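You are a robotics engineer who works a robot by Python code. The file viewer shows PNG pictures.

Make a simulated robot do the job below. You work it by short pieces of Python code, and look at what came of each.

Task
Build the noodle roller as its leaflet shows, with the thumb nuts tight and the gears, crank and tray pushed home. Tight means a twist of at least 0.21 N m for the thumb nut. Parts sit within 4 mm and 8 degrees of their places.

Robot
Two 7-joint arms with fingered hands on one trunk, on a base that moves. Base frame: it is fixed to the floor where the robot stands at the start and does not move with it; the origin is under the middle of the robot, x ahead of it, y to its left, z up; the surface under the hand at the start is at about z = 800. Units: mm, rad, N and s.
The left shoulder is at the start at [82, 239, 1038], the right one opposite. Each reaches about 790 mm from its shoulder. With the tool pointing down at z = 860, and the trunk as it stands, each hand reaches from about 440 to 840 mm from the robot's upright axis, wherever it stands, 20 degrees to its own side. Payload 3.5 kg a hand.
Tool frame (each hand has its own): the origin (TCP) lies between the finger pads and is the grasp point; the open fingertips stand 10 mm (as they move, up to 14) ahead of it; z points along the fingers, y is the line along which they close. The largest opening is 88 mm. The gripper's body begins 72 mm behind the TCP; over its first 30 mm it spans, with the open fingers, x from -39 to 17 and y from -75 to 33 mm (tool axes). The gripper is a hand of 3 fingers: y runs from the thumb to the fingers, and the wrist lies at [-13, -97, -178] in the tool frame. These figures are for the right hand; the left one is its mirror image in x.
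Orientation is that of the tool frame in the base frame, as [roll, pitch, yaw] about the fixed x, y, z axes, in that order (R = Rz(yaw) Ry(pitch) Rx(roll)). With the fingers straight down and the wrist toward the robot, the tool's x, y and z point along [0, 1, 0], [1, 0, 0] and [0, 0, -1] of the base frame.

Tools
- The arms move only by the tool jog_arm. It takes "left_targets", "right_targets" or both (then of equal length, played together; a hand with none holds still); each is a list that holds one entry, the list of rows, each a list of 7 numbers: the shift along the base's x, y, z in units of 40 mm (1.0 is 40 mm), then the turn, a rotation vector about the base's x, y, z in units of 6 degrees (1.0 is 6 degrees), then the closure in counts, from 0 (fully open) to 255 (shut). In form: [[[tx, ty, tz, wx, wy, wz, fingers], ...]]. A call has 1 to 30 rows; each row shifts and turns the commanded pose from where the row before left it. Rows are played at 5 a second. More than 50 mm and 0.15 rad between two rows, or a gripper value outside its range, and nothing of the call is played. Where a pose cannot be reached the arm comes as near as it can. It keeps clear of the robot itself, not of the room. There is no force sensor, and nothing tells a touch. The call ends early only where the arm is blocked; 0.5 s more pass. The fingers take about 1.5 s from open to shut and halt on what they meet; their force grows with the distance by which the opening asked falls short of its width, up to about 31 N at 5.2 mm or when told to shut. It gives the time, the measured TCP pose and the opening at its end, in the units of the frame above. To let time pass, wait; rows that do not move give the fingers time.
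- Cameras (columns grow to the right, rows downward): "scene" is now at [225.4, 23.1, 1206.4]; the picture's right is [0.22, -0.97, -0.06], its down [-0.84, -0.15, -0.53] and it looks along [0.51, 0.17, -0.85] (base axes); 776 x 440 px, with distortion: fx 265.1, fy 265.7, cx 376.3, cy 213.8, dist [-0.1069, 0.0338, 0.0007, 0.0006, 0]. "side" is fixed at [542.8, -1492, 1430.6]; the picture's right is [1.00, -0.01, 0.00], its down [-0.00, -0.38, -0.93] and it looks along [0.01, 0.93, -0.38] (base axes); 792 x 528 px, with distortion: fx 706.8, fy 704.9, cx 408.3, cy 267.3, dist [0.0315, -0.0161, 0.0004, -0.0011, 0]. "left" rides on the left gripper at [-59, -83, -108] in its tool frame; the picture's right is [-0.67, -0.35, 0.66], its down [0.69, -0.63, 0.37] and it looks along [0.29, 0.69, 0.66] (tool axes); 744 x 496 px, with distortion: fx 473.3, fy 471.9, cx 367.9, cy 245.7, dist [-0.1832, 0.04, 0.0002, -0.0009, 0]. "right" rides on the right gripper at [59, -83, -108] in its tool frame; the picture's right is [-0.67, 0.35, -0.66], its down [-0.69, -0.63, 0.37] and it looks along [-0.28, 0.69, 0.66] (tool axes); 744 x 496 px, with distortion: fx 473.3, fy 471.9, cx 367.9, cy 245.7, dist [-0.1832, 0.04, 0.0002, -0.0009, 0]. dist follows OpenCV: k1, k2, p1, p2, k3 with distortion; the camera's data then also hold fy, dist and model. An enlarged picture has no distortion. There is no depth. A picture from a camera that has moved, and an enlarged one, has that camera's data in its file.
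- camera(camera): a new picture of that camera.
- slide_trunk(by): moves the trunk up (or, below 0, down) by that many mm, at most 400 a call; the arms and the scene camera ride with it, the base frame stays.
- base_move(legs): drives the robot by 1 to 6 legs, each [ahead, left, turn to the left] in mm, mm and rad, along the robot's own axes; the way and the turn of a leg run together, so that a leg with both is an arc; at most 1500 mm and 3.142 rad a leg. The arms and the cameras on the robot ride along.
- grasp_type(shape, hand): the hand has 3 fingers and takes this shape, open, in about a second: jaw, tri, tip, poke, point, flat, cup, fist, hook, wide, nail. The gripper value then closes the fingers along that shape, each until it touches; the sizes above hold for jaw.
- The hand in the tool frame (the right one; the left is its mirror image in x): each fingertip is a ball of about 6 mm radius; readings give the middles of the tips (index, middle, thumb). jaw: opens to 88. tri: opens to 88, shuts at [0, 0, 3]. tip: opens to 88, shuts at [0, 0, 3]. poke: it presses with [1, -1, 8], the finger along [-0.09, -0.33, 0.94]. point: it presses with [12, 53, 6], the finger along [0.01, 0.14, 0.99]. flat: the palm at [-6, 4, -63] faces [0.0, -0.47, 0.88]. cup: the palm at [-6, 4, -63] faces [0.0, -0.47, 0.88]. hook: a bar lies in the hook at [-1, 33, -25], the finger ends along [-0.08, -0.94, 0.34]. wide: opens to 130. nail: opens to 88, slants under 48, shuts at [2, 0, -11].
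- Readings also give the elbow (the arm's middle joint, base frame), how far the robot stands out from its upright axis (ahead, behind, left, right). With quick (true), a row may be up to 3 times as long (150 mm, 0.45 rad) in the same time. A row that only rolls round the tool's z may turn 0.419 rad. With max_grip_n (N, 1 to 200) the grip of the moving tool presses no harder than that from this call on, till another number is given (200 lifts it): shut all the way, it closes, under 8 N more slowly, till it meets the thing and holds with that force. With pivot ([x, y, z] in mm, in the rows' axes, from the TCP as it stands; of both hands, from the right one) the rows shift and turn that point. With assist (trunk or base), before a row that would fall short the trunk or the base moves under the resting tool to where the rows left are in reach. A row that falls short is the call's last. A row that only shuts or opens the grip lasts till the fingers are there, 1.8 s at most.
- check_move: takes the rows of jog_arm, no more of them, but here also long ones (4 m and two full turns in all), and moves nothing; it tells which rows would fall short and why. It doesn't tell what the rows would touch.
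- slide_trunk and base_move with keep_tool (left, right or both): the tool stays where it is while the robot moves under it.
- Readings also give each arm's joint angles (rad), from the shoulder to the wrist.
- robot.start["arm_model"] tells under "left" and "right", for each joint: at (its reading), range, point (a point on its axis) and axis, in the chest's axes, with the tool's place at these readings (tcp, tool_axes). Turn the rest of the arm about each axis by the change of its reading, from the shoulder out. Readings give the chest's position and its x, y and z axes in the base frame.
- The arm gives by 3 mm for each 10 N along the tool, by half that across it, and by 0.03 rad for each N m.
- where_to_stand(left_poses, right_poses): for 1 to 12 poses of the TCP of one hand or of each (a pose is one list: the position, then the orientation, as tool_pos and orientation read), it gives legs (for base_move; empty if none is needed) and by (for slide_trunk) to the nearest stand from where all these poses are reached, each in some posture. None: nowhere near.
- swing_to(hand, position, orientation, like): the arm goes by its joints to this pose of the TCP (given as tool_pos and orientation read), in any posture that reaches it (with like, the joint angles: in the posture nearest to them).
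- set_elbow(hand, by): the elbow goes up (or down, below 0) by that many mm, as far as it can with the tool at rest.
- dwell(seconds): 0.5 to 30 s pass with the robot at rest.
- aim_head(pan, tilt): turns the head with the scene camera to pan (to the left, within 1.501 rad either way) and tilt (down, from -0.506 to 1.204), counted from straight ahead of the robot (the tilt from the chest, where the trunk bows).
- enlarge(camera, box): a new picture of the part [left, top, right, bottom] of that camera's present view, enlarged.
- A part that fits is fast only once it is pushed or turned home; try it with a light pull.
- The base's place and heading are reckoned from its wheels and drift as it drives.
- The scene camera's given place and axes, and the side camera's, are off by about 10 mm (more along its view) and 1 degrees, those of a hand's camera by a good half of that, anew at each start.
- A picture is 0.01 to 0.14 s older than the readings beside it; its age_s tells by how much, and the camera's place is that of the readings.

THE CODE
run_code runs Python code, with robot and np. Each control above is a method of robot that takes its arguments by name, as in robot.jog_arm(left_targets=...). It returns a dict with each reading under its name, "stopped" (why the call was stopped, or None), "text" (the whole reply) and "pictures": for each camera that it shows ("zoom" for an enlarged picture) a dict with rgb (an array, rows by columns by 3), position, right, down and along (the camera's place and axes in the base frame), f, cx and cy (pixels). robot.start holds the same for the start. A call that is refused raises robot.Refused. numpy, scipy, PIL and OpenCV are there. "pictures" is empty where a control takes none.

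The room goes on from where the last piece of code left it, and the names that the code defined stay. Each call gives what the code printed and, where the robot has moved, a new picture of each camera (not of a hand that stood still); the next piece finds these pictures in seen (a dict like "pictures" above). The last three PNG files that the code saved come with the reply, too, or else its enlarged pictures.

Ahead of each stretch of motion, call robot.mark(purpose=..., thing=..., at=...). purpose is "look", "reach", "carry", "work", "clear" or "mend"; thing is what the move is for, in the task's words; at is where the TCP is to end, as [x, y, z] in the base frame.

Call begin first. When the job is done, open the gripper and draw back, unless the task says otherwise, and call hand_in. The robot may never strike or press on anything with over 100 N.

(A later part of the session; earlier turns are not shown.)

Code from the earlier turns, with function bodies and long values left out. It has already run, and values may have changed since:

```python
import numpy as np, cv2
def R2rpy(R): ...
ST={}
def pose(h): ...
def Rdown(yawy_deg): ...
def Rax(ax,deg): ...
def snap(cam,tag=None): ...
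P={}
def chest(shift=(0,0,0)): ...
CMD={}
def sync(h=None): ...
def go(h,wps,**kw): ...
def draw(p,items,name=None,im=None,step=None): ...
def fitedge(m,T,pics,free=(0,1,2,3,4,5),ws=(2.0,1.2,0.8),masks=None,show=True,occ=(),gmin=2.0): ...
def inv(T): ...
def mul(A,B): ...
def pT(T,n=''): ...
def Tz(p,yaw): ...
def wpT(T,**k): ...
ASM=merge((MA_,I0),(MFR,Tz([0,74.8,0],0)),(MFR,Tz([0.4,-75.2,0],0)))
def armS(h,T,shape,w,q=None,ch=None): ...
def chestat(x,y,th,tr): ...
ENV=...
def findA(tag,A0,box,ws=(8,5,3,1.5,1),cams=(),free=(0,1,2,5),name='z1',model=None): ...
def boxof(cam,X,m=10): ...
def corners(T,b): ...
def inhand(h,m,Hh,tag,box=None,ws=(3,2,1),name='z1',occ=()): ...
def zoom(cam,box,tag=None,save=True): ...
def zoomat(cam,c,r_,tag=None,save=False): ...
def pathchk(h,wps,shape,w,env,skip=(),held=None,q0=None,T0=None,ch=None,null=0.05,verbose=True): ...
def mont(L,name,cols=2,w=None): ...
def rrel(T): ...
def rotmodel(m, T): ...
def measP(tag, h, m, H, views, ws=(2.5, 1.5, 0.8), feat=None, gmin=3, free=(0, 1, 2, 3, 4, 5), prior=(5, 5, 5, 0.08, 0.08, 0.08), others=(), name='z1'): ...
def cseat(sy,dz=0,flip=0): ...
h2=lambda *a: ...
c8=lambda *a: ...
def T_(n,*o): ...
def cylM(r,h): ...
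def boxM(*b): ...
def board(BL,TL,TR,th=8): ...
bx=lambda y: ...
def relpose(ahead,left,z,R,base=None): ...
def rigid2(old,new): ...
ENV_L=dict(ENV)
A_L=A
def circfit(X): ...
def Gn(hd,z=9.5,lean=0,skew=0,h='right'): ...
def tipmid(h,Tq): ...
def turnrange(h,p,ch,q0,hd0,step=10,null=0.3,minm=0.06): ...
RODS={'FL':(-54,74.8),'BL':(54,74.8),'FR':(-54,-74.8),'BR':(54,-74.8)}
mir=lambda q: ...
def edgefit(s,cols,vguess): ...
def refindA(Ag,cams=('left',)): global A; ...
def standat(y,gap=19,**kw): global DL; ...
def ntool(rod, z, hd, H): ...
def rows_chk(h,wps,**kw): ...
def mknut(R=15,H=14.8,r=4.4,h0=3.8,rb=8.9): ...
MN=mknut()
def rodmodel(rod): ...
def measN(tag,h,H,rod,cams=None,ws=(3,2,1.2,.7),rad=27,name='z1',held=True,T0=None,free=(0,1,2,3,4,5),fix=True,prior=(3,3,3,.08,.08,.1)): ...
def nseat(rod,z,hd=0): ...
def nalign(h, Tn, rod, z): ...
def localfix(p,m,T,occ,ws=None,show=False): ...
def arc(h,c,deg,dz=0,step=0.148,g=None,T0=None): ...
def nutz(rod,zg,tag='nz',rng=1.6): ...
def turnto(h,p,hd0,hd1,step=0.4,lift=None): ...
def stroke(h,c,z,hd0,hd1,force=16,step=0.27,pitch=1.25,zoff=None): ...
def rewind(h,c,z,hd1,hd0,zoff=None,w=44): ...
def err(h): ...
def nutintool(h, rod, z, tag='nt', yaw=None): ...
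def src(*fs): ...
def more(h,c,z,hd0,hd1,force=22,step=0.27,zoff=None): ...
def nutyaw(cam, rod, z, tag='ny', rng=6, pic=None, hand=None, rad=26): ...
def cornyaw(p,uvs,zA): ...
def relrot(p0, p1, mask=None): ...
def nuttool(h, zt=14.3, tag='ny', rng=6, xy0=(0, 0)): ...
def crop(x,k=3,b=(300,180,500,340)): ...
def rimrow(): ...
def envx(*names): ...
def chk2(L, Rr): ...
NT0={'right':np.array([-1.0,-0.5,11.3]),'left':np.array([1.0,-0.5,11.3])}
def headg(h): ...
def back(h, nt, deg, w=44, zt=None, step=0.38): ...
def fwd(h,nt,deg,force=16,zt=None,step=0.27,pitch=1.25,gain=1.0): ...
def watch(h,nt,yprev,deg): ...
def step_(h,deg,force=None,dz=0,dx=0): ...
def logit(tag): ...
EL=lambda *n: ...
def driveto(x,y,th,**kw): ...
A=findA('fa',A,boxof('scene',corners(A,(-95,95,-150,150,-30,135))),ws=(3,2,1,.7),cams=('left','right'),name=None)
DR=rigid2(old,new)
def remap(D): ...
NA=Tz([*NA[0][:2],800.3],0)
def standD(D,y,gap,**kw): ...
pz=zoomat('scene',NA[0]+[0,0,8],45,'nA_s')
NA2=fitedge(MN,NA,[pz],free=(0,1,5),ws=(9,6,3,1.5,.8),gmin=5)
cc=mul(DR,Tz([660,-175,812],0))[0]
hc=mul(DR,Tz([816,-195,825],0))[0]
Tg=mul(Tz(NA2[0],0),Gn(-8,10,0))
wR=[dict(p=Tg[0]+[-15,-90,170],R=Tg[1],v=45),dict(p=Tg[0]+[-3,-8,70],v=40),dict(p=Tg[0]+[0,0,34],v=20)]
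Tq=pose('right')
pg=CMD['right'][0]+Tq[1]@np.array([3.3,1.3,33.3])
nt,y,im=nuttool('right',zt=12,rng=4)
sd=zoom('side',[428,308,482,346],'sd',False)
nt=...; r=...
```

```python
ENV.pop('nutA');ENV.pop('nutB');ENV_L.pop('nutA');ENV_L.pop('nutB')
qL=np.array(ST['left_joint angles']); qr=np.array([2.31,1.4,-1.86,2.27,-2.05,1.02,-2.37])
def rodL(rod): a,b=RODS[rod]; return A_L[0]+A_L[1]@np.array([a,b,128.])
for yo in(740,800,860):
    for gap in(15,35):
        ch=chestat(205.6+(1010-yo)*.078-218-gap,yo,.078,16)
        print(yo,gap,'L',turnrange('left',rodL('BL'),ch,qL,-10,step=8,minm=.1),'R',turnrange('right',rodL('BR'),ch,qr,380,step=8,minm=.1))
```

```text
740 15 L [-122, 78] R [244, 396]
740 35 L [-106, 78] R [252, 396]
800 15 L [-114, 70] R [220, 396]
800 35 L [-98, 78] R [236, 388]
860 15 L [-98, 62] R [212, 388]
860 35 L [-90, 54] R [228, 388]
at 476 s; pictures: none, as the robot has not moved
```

```python
b0=ST['robot x, y, heading']; bl0=mul(inv(DR),Tz([b0[0],b0[1],0],np.degrees(b0[2]))); print(bl0[0],R2rpy(bl0[1])[2])
standD(DR,806,30)
b=ST['robot x, y, heading']; Bt=Tz([205.6+(1010-790)*.078-218-30,790,0],np.degrees(.078)); Dg=mul(Tz([b[0],b[1],0],np.degrees(b[2])),inv(Bt)); Ag=mul(Dg,A_L)
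D=refindA(Ag,cams=('left','right'))
```

```text
[  63.594 -414.087    0.   ] 0.08338170321096385
left p [ 453.6 1060.5 1113.6] y [ 0.998 -0.06  -0.002] z [-0.001  0.003 -1.   ] w 23.3 q [ 1.91  1.28 -0.96  1.71  2.09 -1.83  1.26] elb [ 158. 1249. 1166.]
right p [ 487.6  653.5 1112.1] y [ 0.992 -0.123 -0.002] z [-0.002 -0.001 -1.   ] w 21.3 q [ 2.7   1.29 -1.96  1.86 -1.95  1.61 -2.33] elb [ 234.  410. 1279.]
t 482.2 base [-78.5, 772.6, 0.164] chest [-26.7, 776.1, 1058.3]
coarse (np.float32(25.682446), 16, -8, -3) (np.float32(24.336742), 12, -8, -1.5)
  edges: ['rf2_s n1108 in0.64', 'rf2_left n484 in0.56', 'rf2_right n528 in0.59']
A [503.  814.1 832.6] rpy deg [ 0.   0.  -5.7]
base in the old frame [-40. 778.   0.] 0.111 gap 46
at 482 s; pictures: scene, right, left, side, z1.png
```

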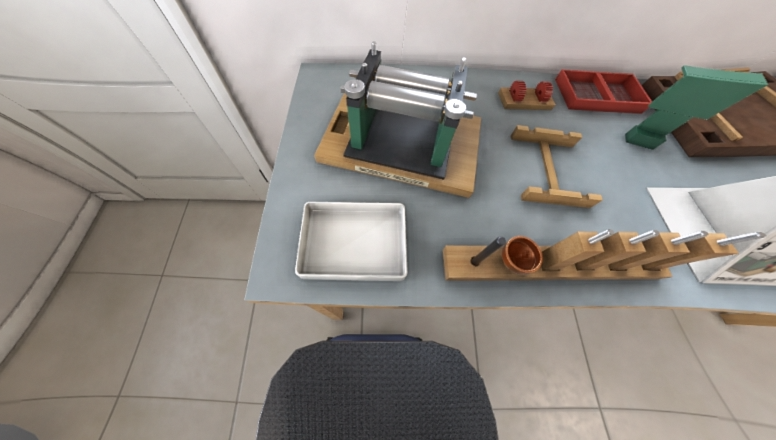

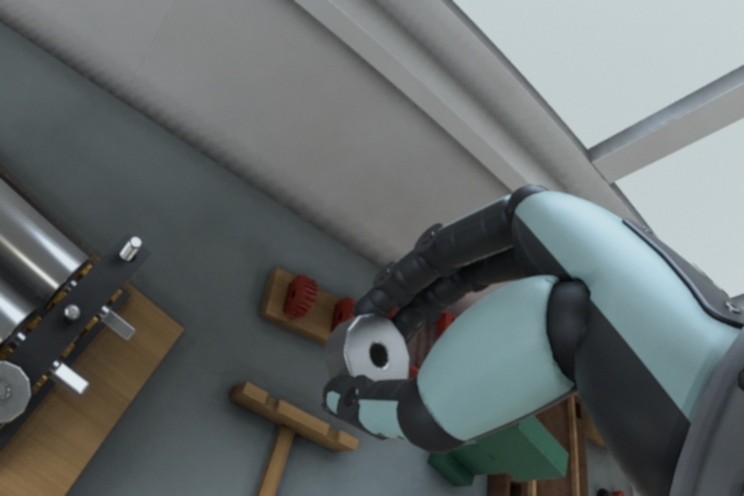

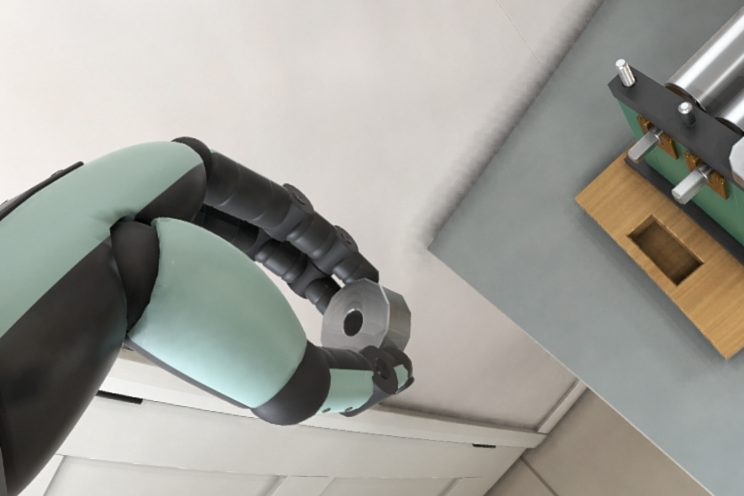

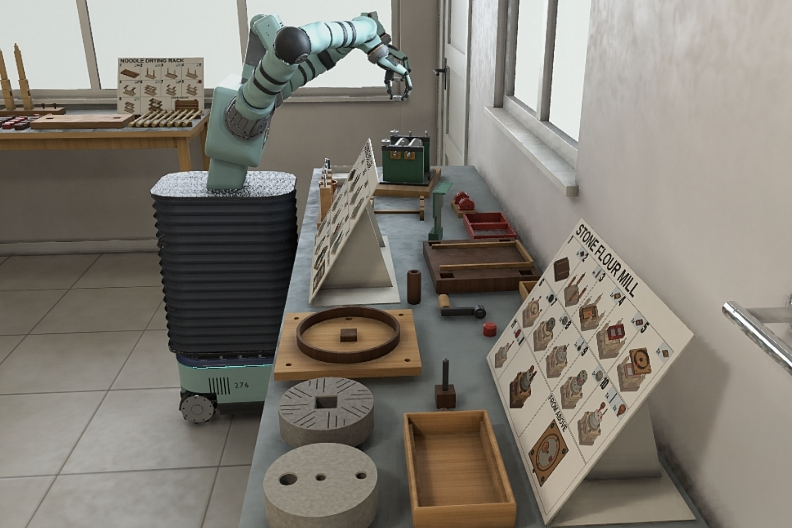

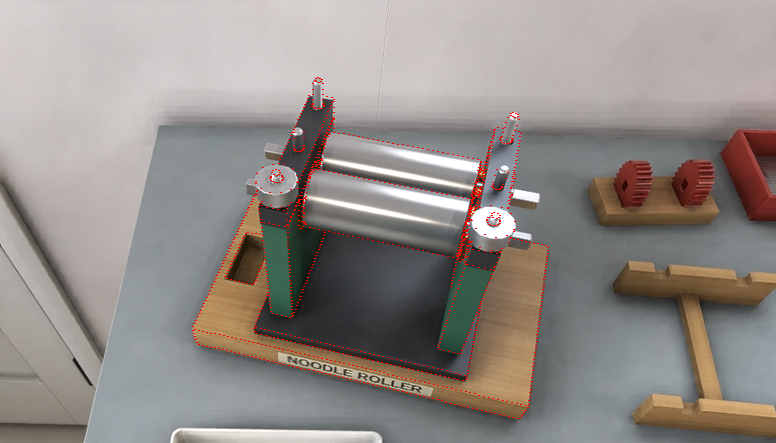

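```python
standat(792,18)
D=refindA(A,cams=('left','right')); sync()
nt,y,im=nuttool('left',zt=12,rng=3,xy0=(1,-3)); Tq=pose('left'); H0=mul(inv(Tq),(Tq[0]+Tq[1]@nt,A[1]@Rax([0,0,1],y)))
HL=inhand('left',MN,H0,'ihl',box=[280,255,460,375],ws=(1.5,1,.6),name='z2')
nt,y,im=nuttool('right',zt=12,rng=3); Tq=pose('right'); H0=mul(inv(Tq),(Tq[0]+Tq[1]@nt,A[1]@Rax([0,0,1],y)))
HR=inhand('right',MN,H0,'ihr',box=[290,290,470,410],ws=(1.5,1,.6),name='z3')
qL=np.array(ST['left_joint angles']); pB=nseat('BL',117)[0]+[0,0,12]
print(turnrange('left',pB,chest(),qL,-10,step=6,minm=.1),turnrange('right',nseat('BR',117)[0]+[0,0,12],chest(),qr,380,step=6,minm=.1))
w2=[dict(p=pB+[-30,60,90],R=Rdown(40)),dict(p=pB+[0,0,30],R=Rdown(70)),dict(p=pB)]+turnto('left',pB,70,-105,0.4)
pathchk('left',w2,'jaw',30,envx('table')); r=chk2(w2,[dict(d=[0,0,0])])
```

```text
left p [ 488.8 1060.2 1112.1] y [ 0.996 -0.095 -0.004] z [-0.003  0.002 -1.   ] w 22.9 q [ 1.92  1.28 -0.96  1.71  2.09 -1.83  1.26] elb [ 201. 1259. 1164.]
right p [ 510.3  651.  1112.6] y [ 0.987 -0.158 -0.002] z [-0.002 -0.001 -1.   ] w 21.3 q [ 2.7   1.29 -1.96  1.86 -1.95  1.61 -2.33] elb [ 249.  413. 1279.]
t 483.7 base [-50.5, 784.1, 0.122] chest [0.1, 792.6, 1057.7]
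coarse (np.float32(26.5777), 0, 0, 0) (np.float32(24.623589), -8, 0, -1.5)
  edges: ['rf2_s n1094 in0.63', 'rf2_left n389 in0.60', 'rf2_right n409 in0.48']
A [500.7 814.2 834.3] rpy deg [ 0.   0.  -5.7]
base in the old frame [-10. 788.   0.] 0.069 gap 14
   nut in tool [ 0.2 -3.8 11.7] yaw 14.3 hand hd(A) 0.1 score 5.69
  edges: ['ihl n153 in0.97']
t=483.7 in hand [ 1.7 -1.5 14.7] rpy deg [-180.    1.   76.]
   world [ 488.6 1061.3 1099.3] rpy deg [ 0.1 -0.8  8.3]
   tips in part [[15.6, -11.2, 11.7], [18.3, 2.8, 11.4], [-16.8, 1.5, 12.4]]
   nut in tool [-1.   0.8 11.4] yaw 29.1 hand hd(A) -3.4 score 5.15
  edges: ['ihr n160 in0.86']
t=483.7 in hand [-2.3  2.5 13.7] rpy deg [179.9   1.1  56.2]
   world [ 511.   647.  1100.2] rpy deg [-0.3 -1.  24.7]
   tips in part [[15.1, -1.5, 10.6], [8.7, -14.3, 11.1], [-15.0, 12.2, 12.7]]
[-112, 80] [230, 398]
  wp 0 [ 532.  943. 1053.] (88.9, 'asm', 'ttip')  m 0.62 e 0 [ 2.24  0.8  -1.51  1.5   2.11 -2.06  2.38] [ 280. 1122. 1214.]
  wp 1 [562. 883. 993.] (22.3, 'asm', 'itip')  m 0.23 e 0 [ 2.3   0.34 -1.83  0.95  2.43 -2.15  2.78] [ 305.  989. 1192.]
  wp 2 [562. 883. 963.] (7.9, 'asm', 'itip')  m 0.21 e 0 [ 2.26  0.33 -1.85  0.99  2.38 -2.08  2.79] [ 309.  992. 1180.]
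  wp 3 [562. 883. 963.] (6.1, 'asm', 'itip')  m 0.29 e 0 [ 2.22  0.5  -1.73  1.26  2.08 -1.88  2.49] [ 309. 1040. 1186.]
  wp 4 [562. 883. 963.] (5.7, 'asm', 'ttip')  m 0.59 e 0 [ 2.13  0.64 -1.59  1.44  1.83 -1.71  2.14] [ 308. 1088. 1173.]
  wp 5 [562. 883. 963.] (5.7, 'asm', 'ttip')  m 0.86 e 0 [ 2.01  0.74 -1.44  1.54  1.68 -1.52  1.71] [ 304. 1127. 1149.]
  wp 6 [562. 883. 963.] (5.7, 'asm', 'ttip')  m 0.96 e 0 [ 1.89  0.8  -1.3   1.54  1.68 -1.34  1.19] [ 300. 1153. 1124.]
  wp 7 [562. 883. 963.] (5.7, 'asm', 'ttip')  m 0.99 e 0 [ 1.79  0.8  -1.16  1.45  1.85 -1.28  0.61] [ 300. 1162. 1099.]
  wp 8 [562. 883. 963.] (6.1, 'asm', 'ttip')  m 0.76 e 0 [ 1.72  0.73 -1.02  1.28  2.11 -1.4   0.09] [ 308. 1149. 1077.]
  wp 9 [562. 883. 963.] (6.4, 'asm', 'mtip')  m 0.52 e 0 [ 1.72  0.6  -0.91  1.02  2.34 -1.69 -0.3 ] [ 320. 1115. 1067.]
  wp 10 [562. 883. 963.] (7.8, 'asm', 'mtip')  m 0.32 e 0 [ 1.8   0.41 -0.81  0.61  2.54 -2.1  -0.59] [ 331. 1055. 1078.]
every row is in reach
left fingertips at the last pose, as now bent (base frame): [[552.0, 869.0, 962.0], [565.0, 865.0, 962.0], [565.0, 902.0, 963.0]]
right fingertips at the last pose, as now bent (base frame): [[525.0, 654.0, 1110.0], [525.0, 639.0, 1110.0], [492.0, 654.0, 1111.0]]
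at 484 s; pictures: scene, right, left, side, z1.png, z2.png, z3.png
```

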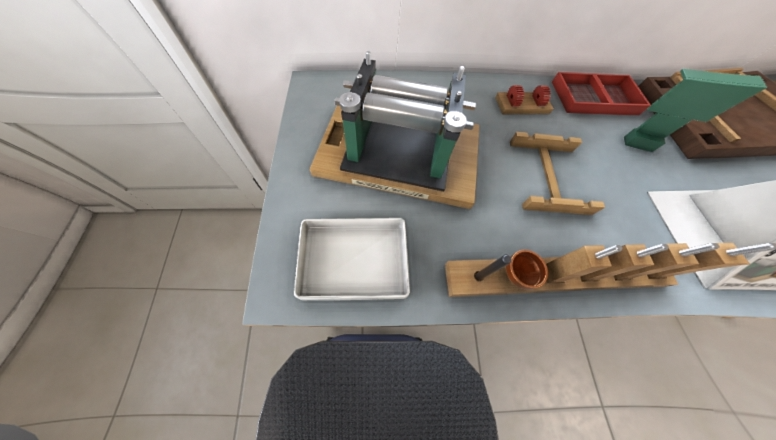

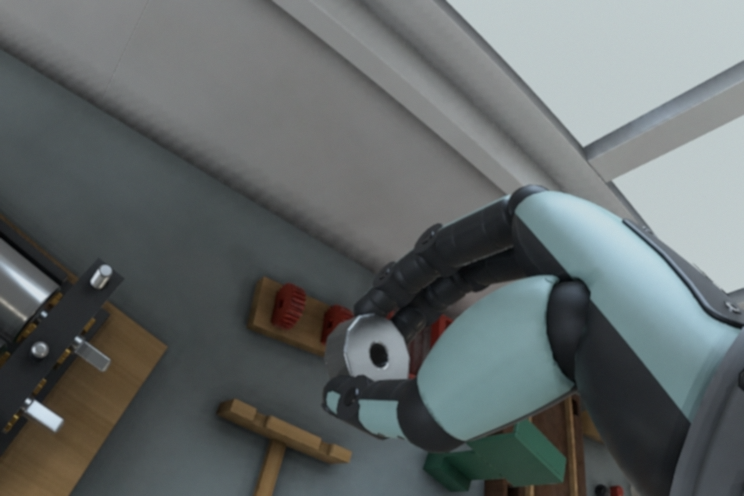

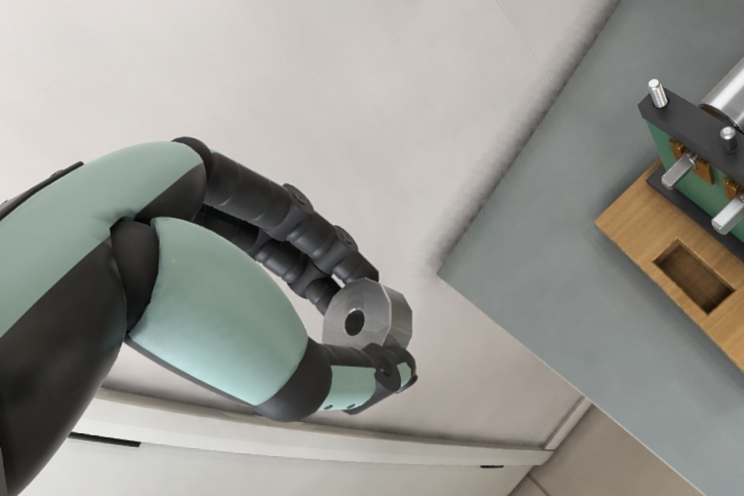

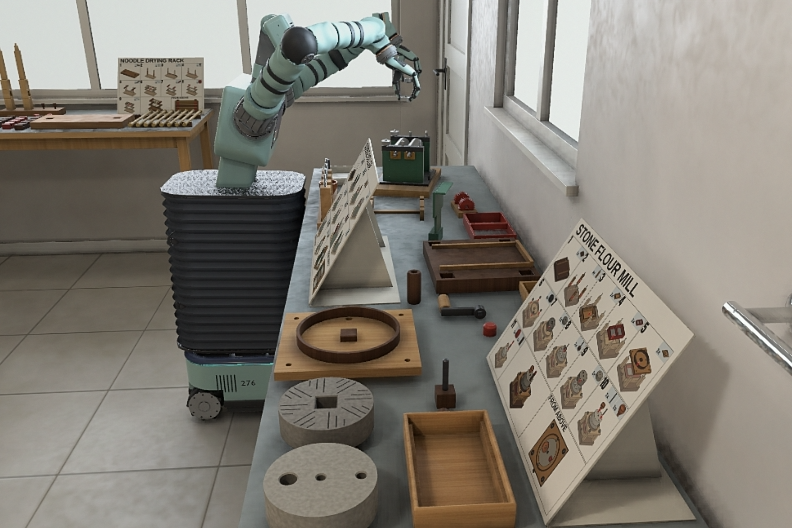

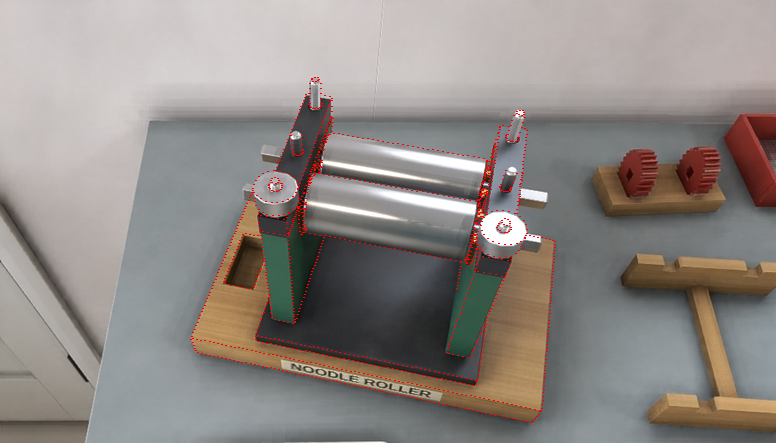

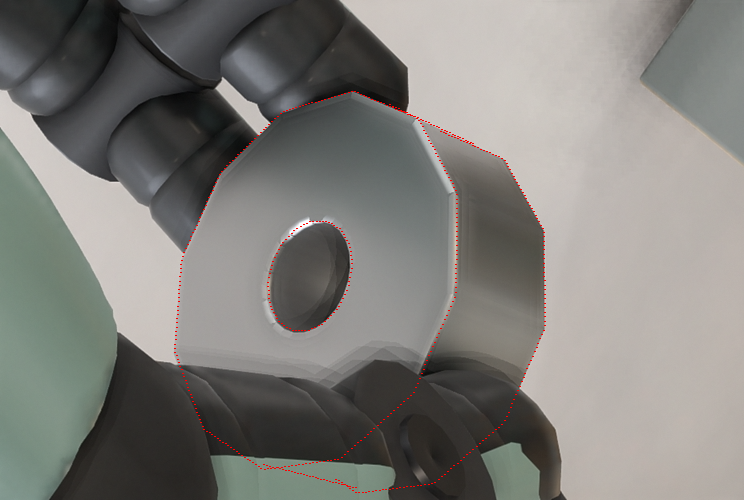

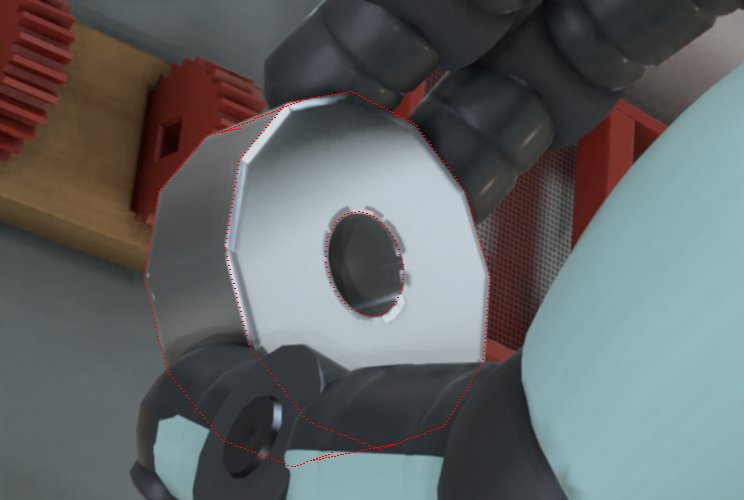

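```python
A=findA('fa',(np.r_[A[0][0]+1.5,A[0][1],832.4],A[1]),boxof('scene',corners(A,(-95,95,-150,150,-30,135))),ws=(2,1,.7),cams=('left','right'),free=(0,1,5),name=None); ENV['asm']=(ASM,A)
Th=ntool('BL',143,70,HL); robot.mark(purpose='carry',thing='thumb nut',at=[float(x) for x in ntool('BL',120,70,HL)[0]])
r=go('left',[dict(p=Th[0]+[-20,45,60],R=Rdown(45),v=36,w=.14),dict(p=Th[0]+[0,3,14],R=Th[1],v=25,w=.14),dict(p=Th[0],v=14)],quiet=True); err('left')
Tn,HL=measN('m1','left',HL,'BL',cams=('left','scene','side'))
```

```text
edges: ['fa_s n1103 in0.49', 'fa_left n389 in0.49', 'fa_right n444 in0.57']
A [502.2 813.9 832.4] rpy deg [ 0.   0.  -5.7]
   t 487.4 meas-cmd [-1.5  0.2  1.4] [-0.01  0.16 -0.03] tips [[-4.5, 17.2, 3.9], [9.9, 16.1, 4.2], [0.6, -17.6, 2.2]] q [ 2.25  0.37 -1.73  0.96  2.39 -2.21  2.82]
  shape: [0.] ['m1_left n156 in0.79', 'm1_scene n165 in0.64', 'm1_side n141 in0.60']
   nut base rel. rod [ -2.22   1.2  146.33] axis [-1.4  2.8] yaw 89.5
at 487 s; pictures: scene, left, side, z1.png
```

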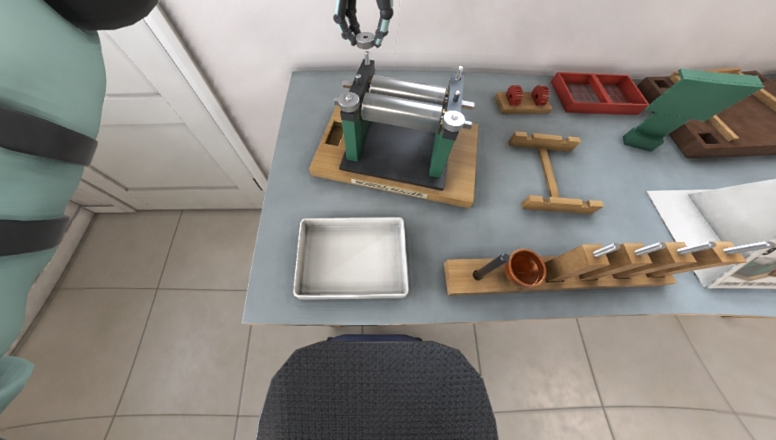

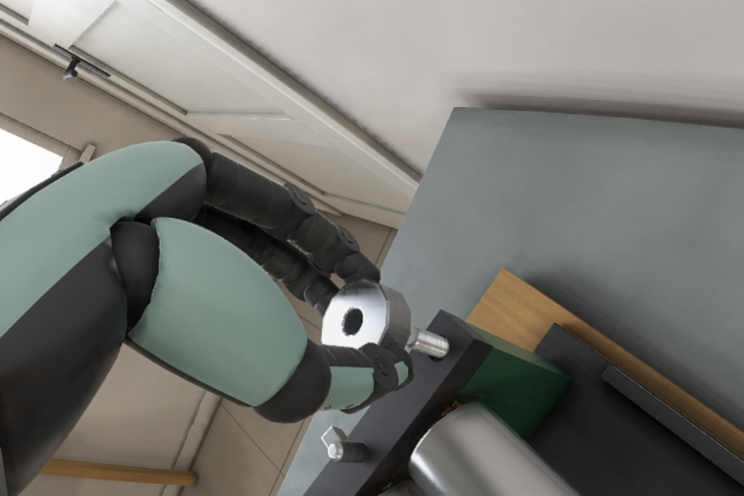

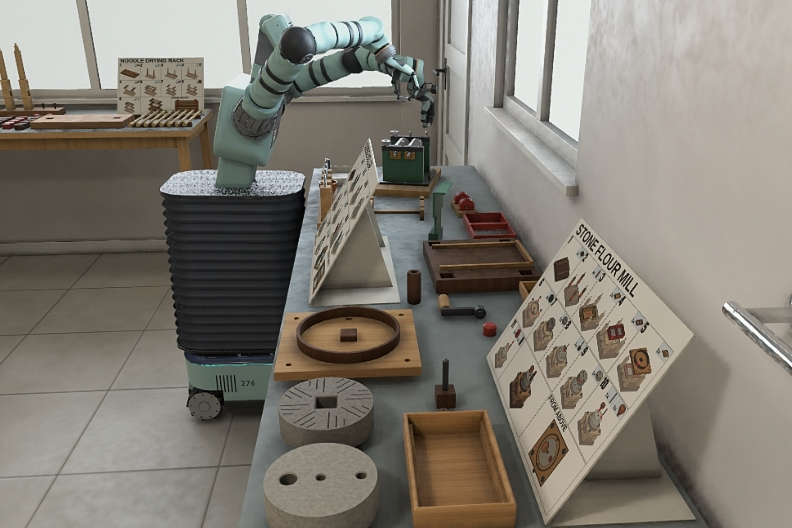

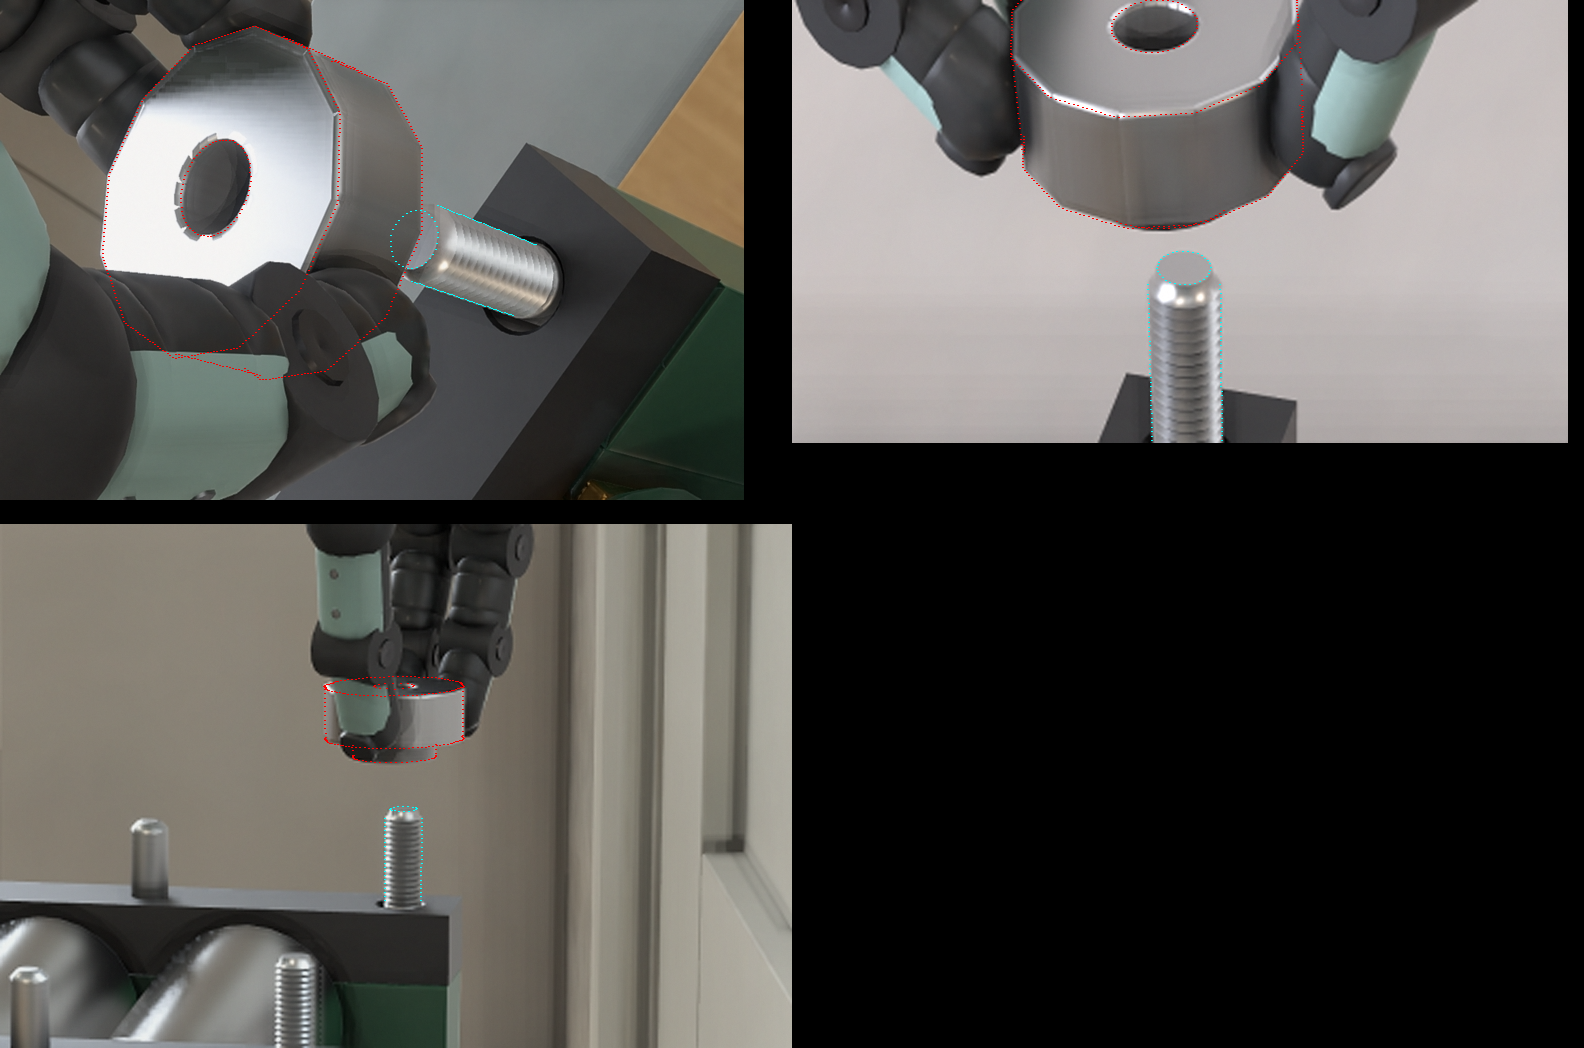

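```python
Tc=nalign('left',Tn,'BL',138.3)
r=go('left',[wpT(Tc,v=5)],quiet=True); err('left')
Tn,HL=measN('m2','left',HL,'BL',cams=('left','scene','side'))
```

```text
t 488.3 meas-cmd [-0.4 -0.8  2.4] [0.21 0.27 0.1 ] tips [[-4.5, 17.2, 3.9], [9.9, 16.1, 4.2], [0.6, -17.6, 2.2]] q [ 2.24  0.3  -1.75  0.87  2.4  -2.26  2.8 ]
  shape: [0.] ['m2_left n87 in0.43', 'm2_scene n178 in0.65', 'm2_side n135 in0.63']
   nut base rel. rod [  1.23  -1.14 138.12] axis [ 0.  -0.1] yaw 89.8
at 488 s; pictures: scene, left, side, z1.png
```

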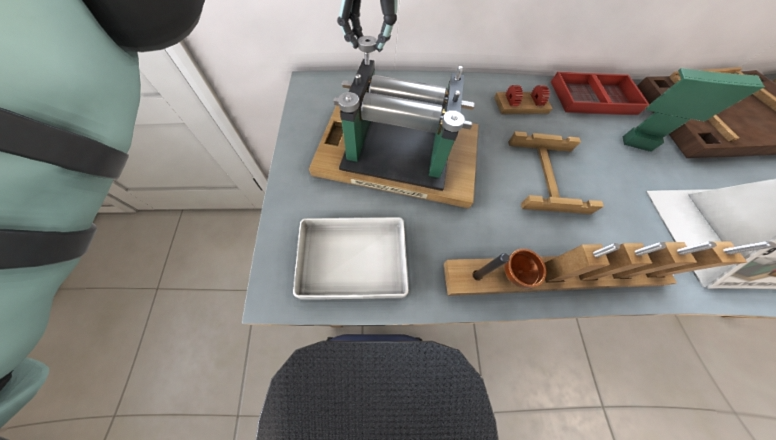

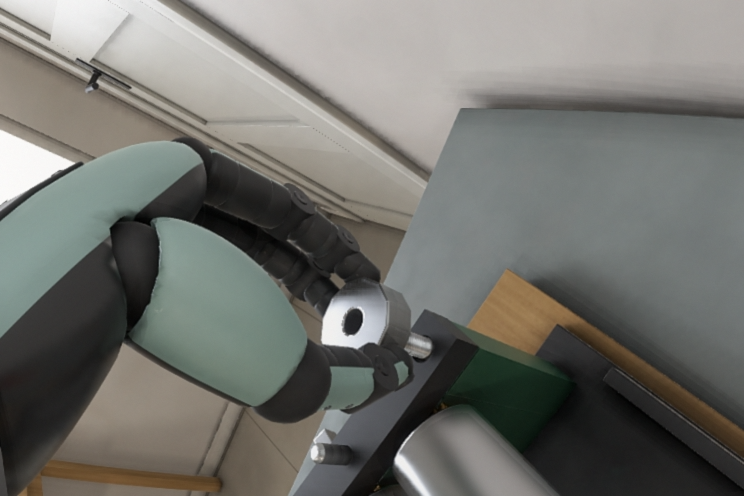

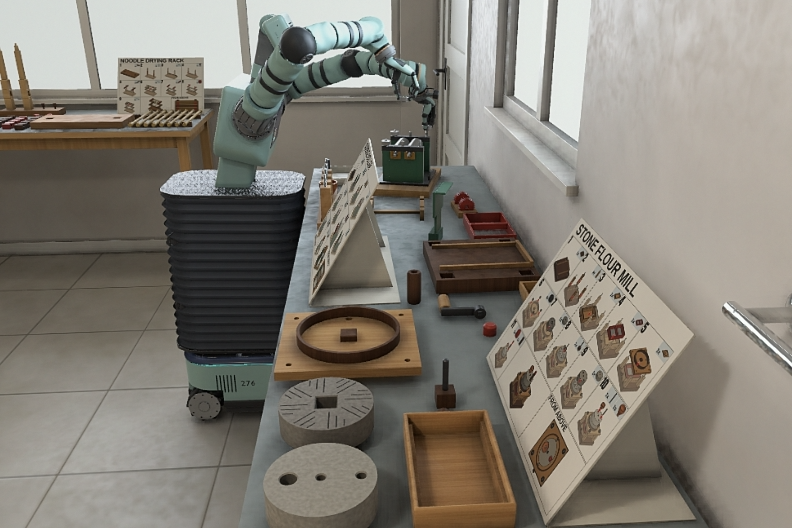

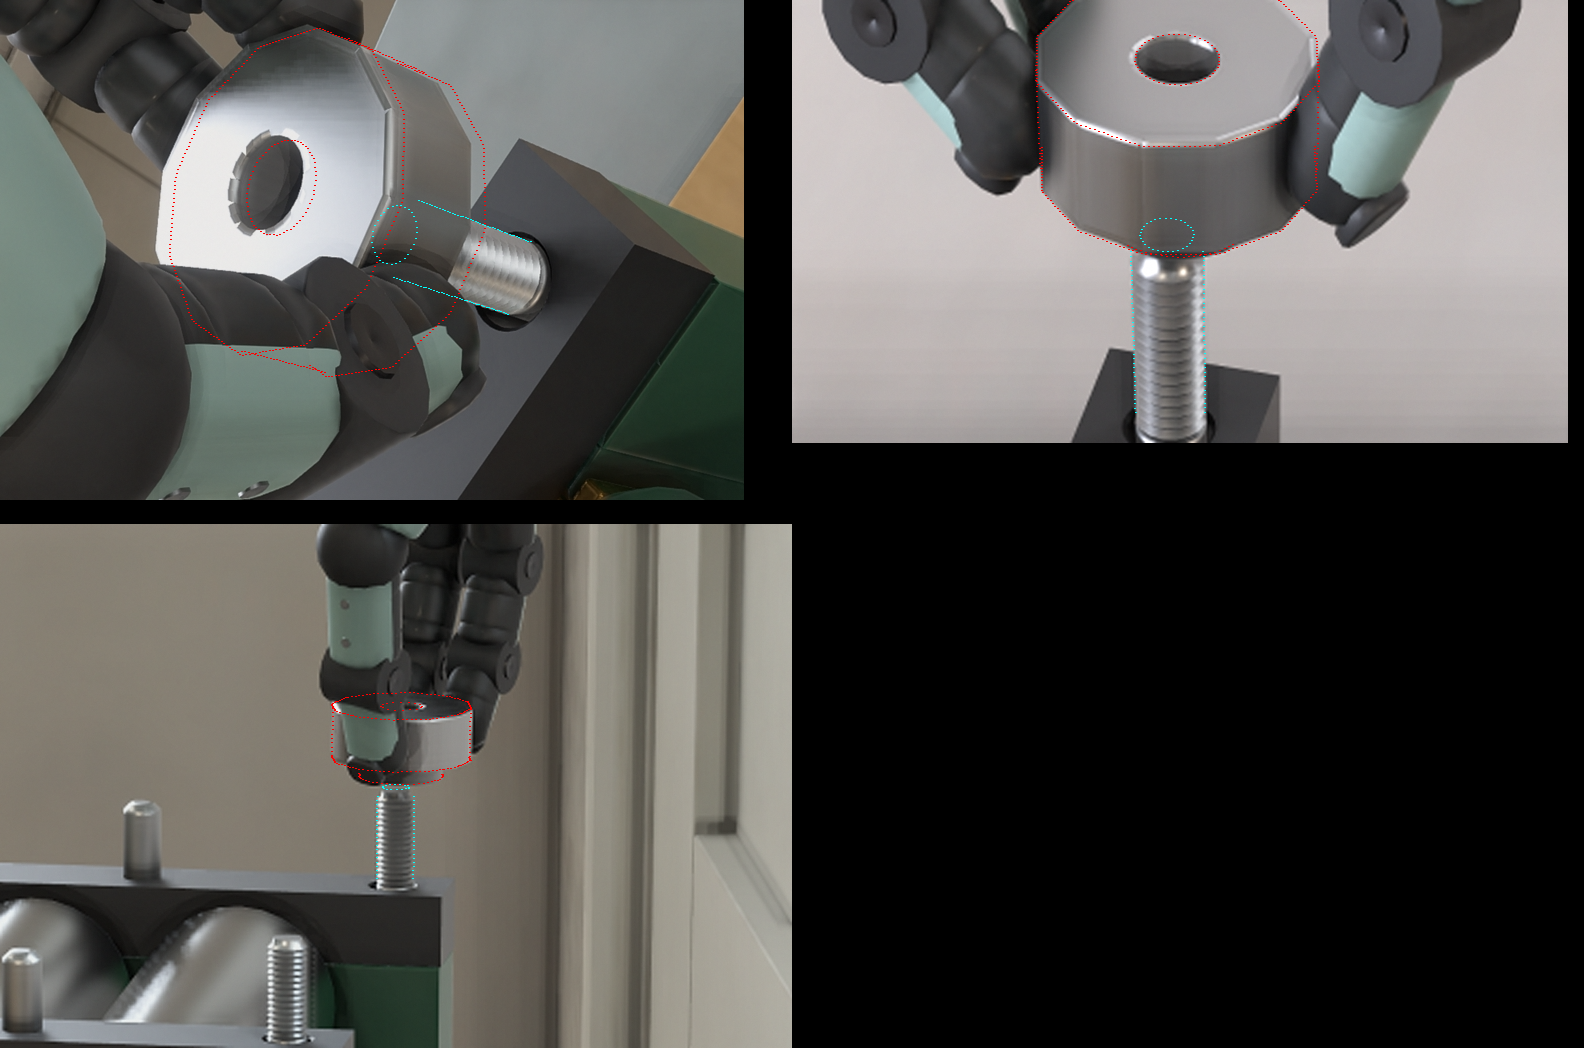

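```python
p=CMD['left'][0]+A[1]@np.array([-1.1,1.0,0])
r=go('left',[dict(p=p+[0,0,-1],v=2.5),dict(p=p+[0,0,-6],v=2.5),dict(p=p+[0,0,-19],v=4.5)],quiet=True); err('left')
Tn,HL=measN('m3','left',HL,'BL',cams=('left','scene','side')); pT(HL,'in hand')
```

```text
t 490.0 meas-cmd [-1.8  0.7  2.6] [0.33 0.1  0.15] tips [[-5.0, 15.5, 3.0], [10.2, 15.3, 2.5], [0.6, -17.6, 2.2]] q [ 2.22  0.3  -1.76  0.91  2.37 -2.22  2.82]
  shape: [0.] ['m3_left n146 in0.48', 'm3_scene n204 in0.67', 'm3_side n130 in0.58']
   nut base rel. rod [  0.09  -0.38 119.99] axis [-1.1  0.7] yaw 89.3
in hand [ 0.8 -2.6 13.7] rpy deg [177.6  -2.4  76.2]
at 490 s; pictures: scene, left, side, z1.png
```

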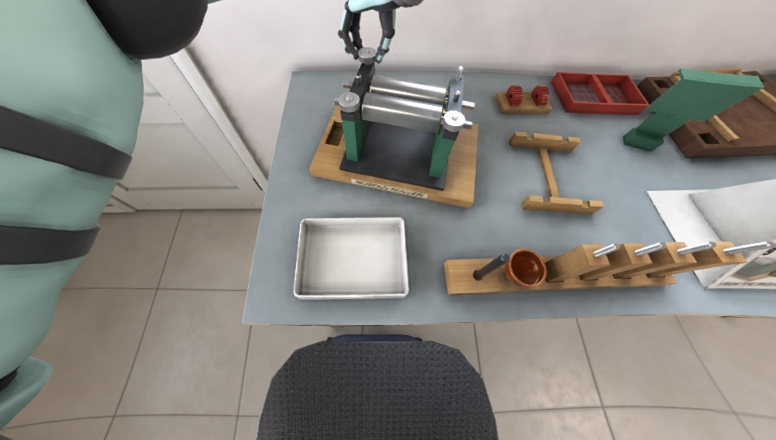

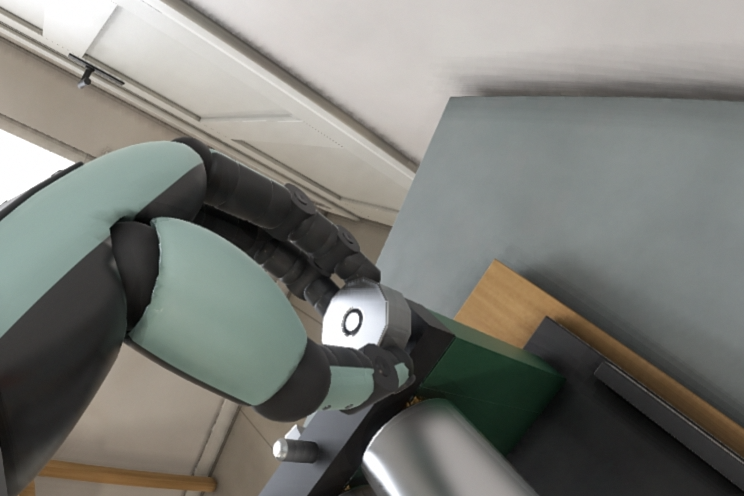

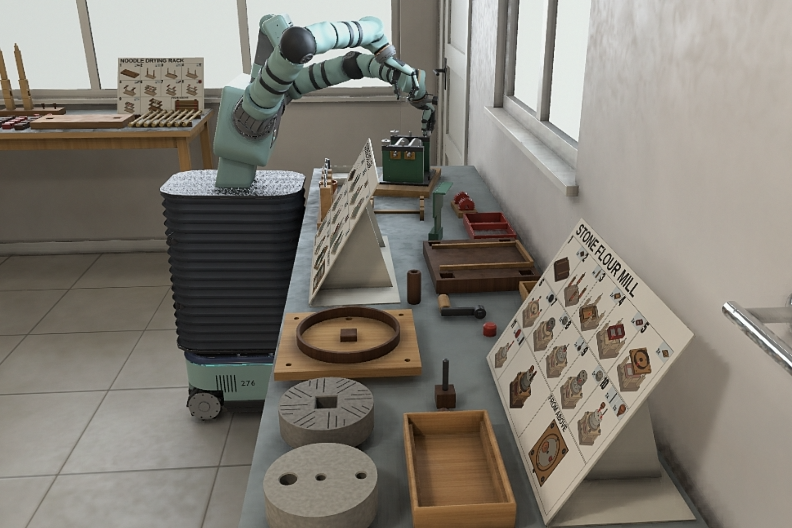

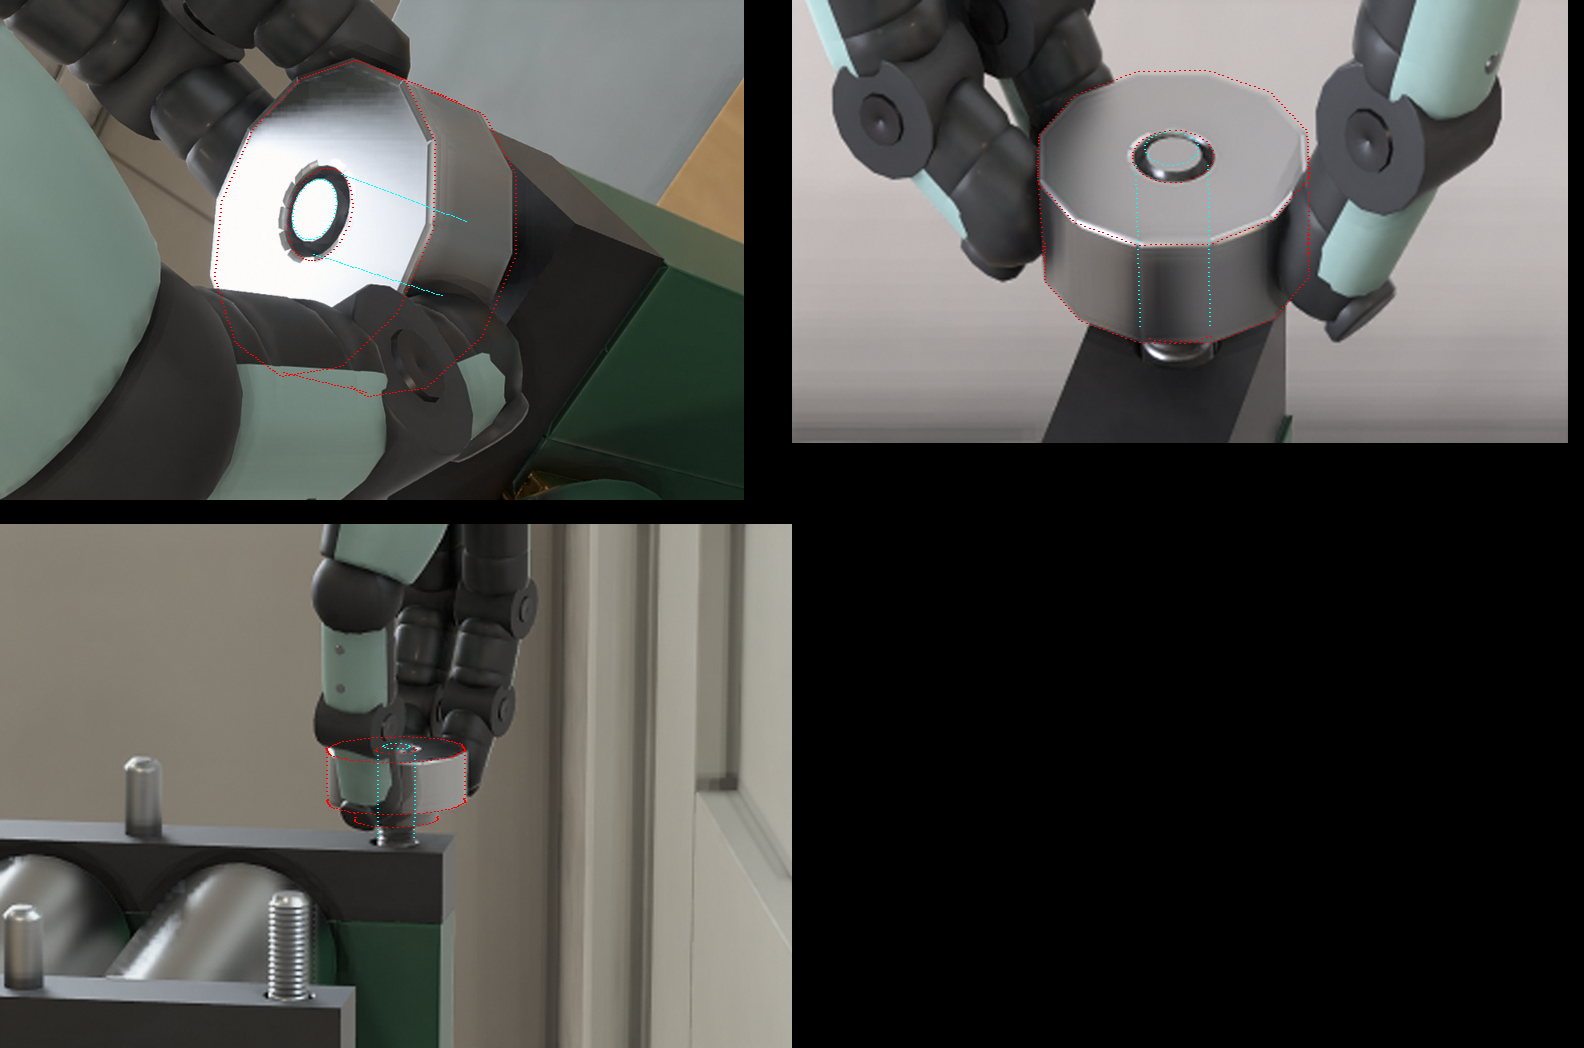

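```python
robot.mark(purpose='work',thing='thumb nut',at=[float(x) for x in CMD['left'][0]])
cF=(CMD['left'][0]+CMD['left'][1]@HL[0])
r=go('left',arc('left',cF,-176,dz=-1.6,step=0.27,T0=(CMD['left'][0]+[0,0,-1],CMD['left'][1])),quick=True,quiet=True); print(r['stopped']); err('left')
nt,y,im=nuttool('left',zt=12,rng=4,xy0=(1,-3)); z,im1=nutz('BL',119.6); ims=[im,im1]
def soft(h,nt,zt=None,g=.5):
    t=NT0[h]; return np.array([t[0]+g*(nt[0]-t[0]),t[1]+g*(nt[1]-t[1]),nt[2]])
back('left',soft('left',nt),176,zt=12.5); err('left'); nt,y,im=nuttool('left',zt=12,rng=5,xy0=(1,-3)); z,im1=nutz('BL',z); ims+=[im,im1]
mont(ims,'z1'); print(headg('left'))
```

```text
None
   t 492.8 meas-cmd [-1.5  3.5  3.2] [-0.35  0.    0.08] tips [[-5.1, 14.7, 3.4], [9.4, 13.9, 3.1], [-1.6, -20.1, 1.6]] q [ 1.78  0.45 -0.84  0.69  2.57 -2.04 -0.63]
   nut in tool [-0.5 -5.5 10.7] yaw 10.9 hand hd(A) -100.5 score 5.06
   nut z 119.65 gap 4.35
   t 496.5 meas-cmd [-0.5  2.6  2.9] [-0.05 -0.04 -0.02] tips [[-5.3, 26.8, 2.9], [9.1, 27.8, 3.0], [-0.2, -28.8, 1.9]] q [ 2.21  0.36 -1.74  0.99  2.33 -2.17  2.83]
   nut in tool [-0.5 -6.1 12.1] yaw 10.5 hand hd(A) 75.3 score 6.74
   nut z 119.90 gap 4.60
69.99152726627229
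at 497 s; pictures: scene, left, side, z1.png
```

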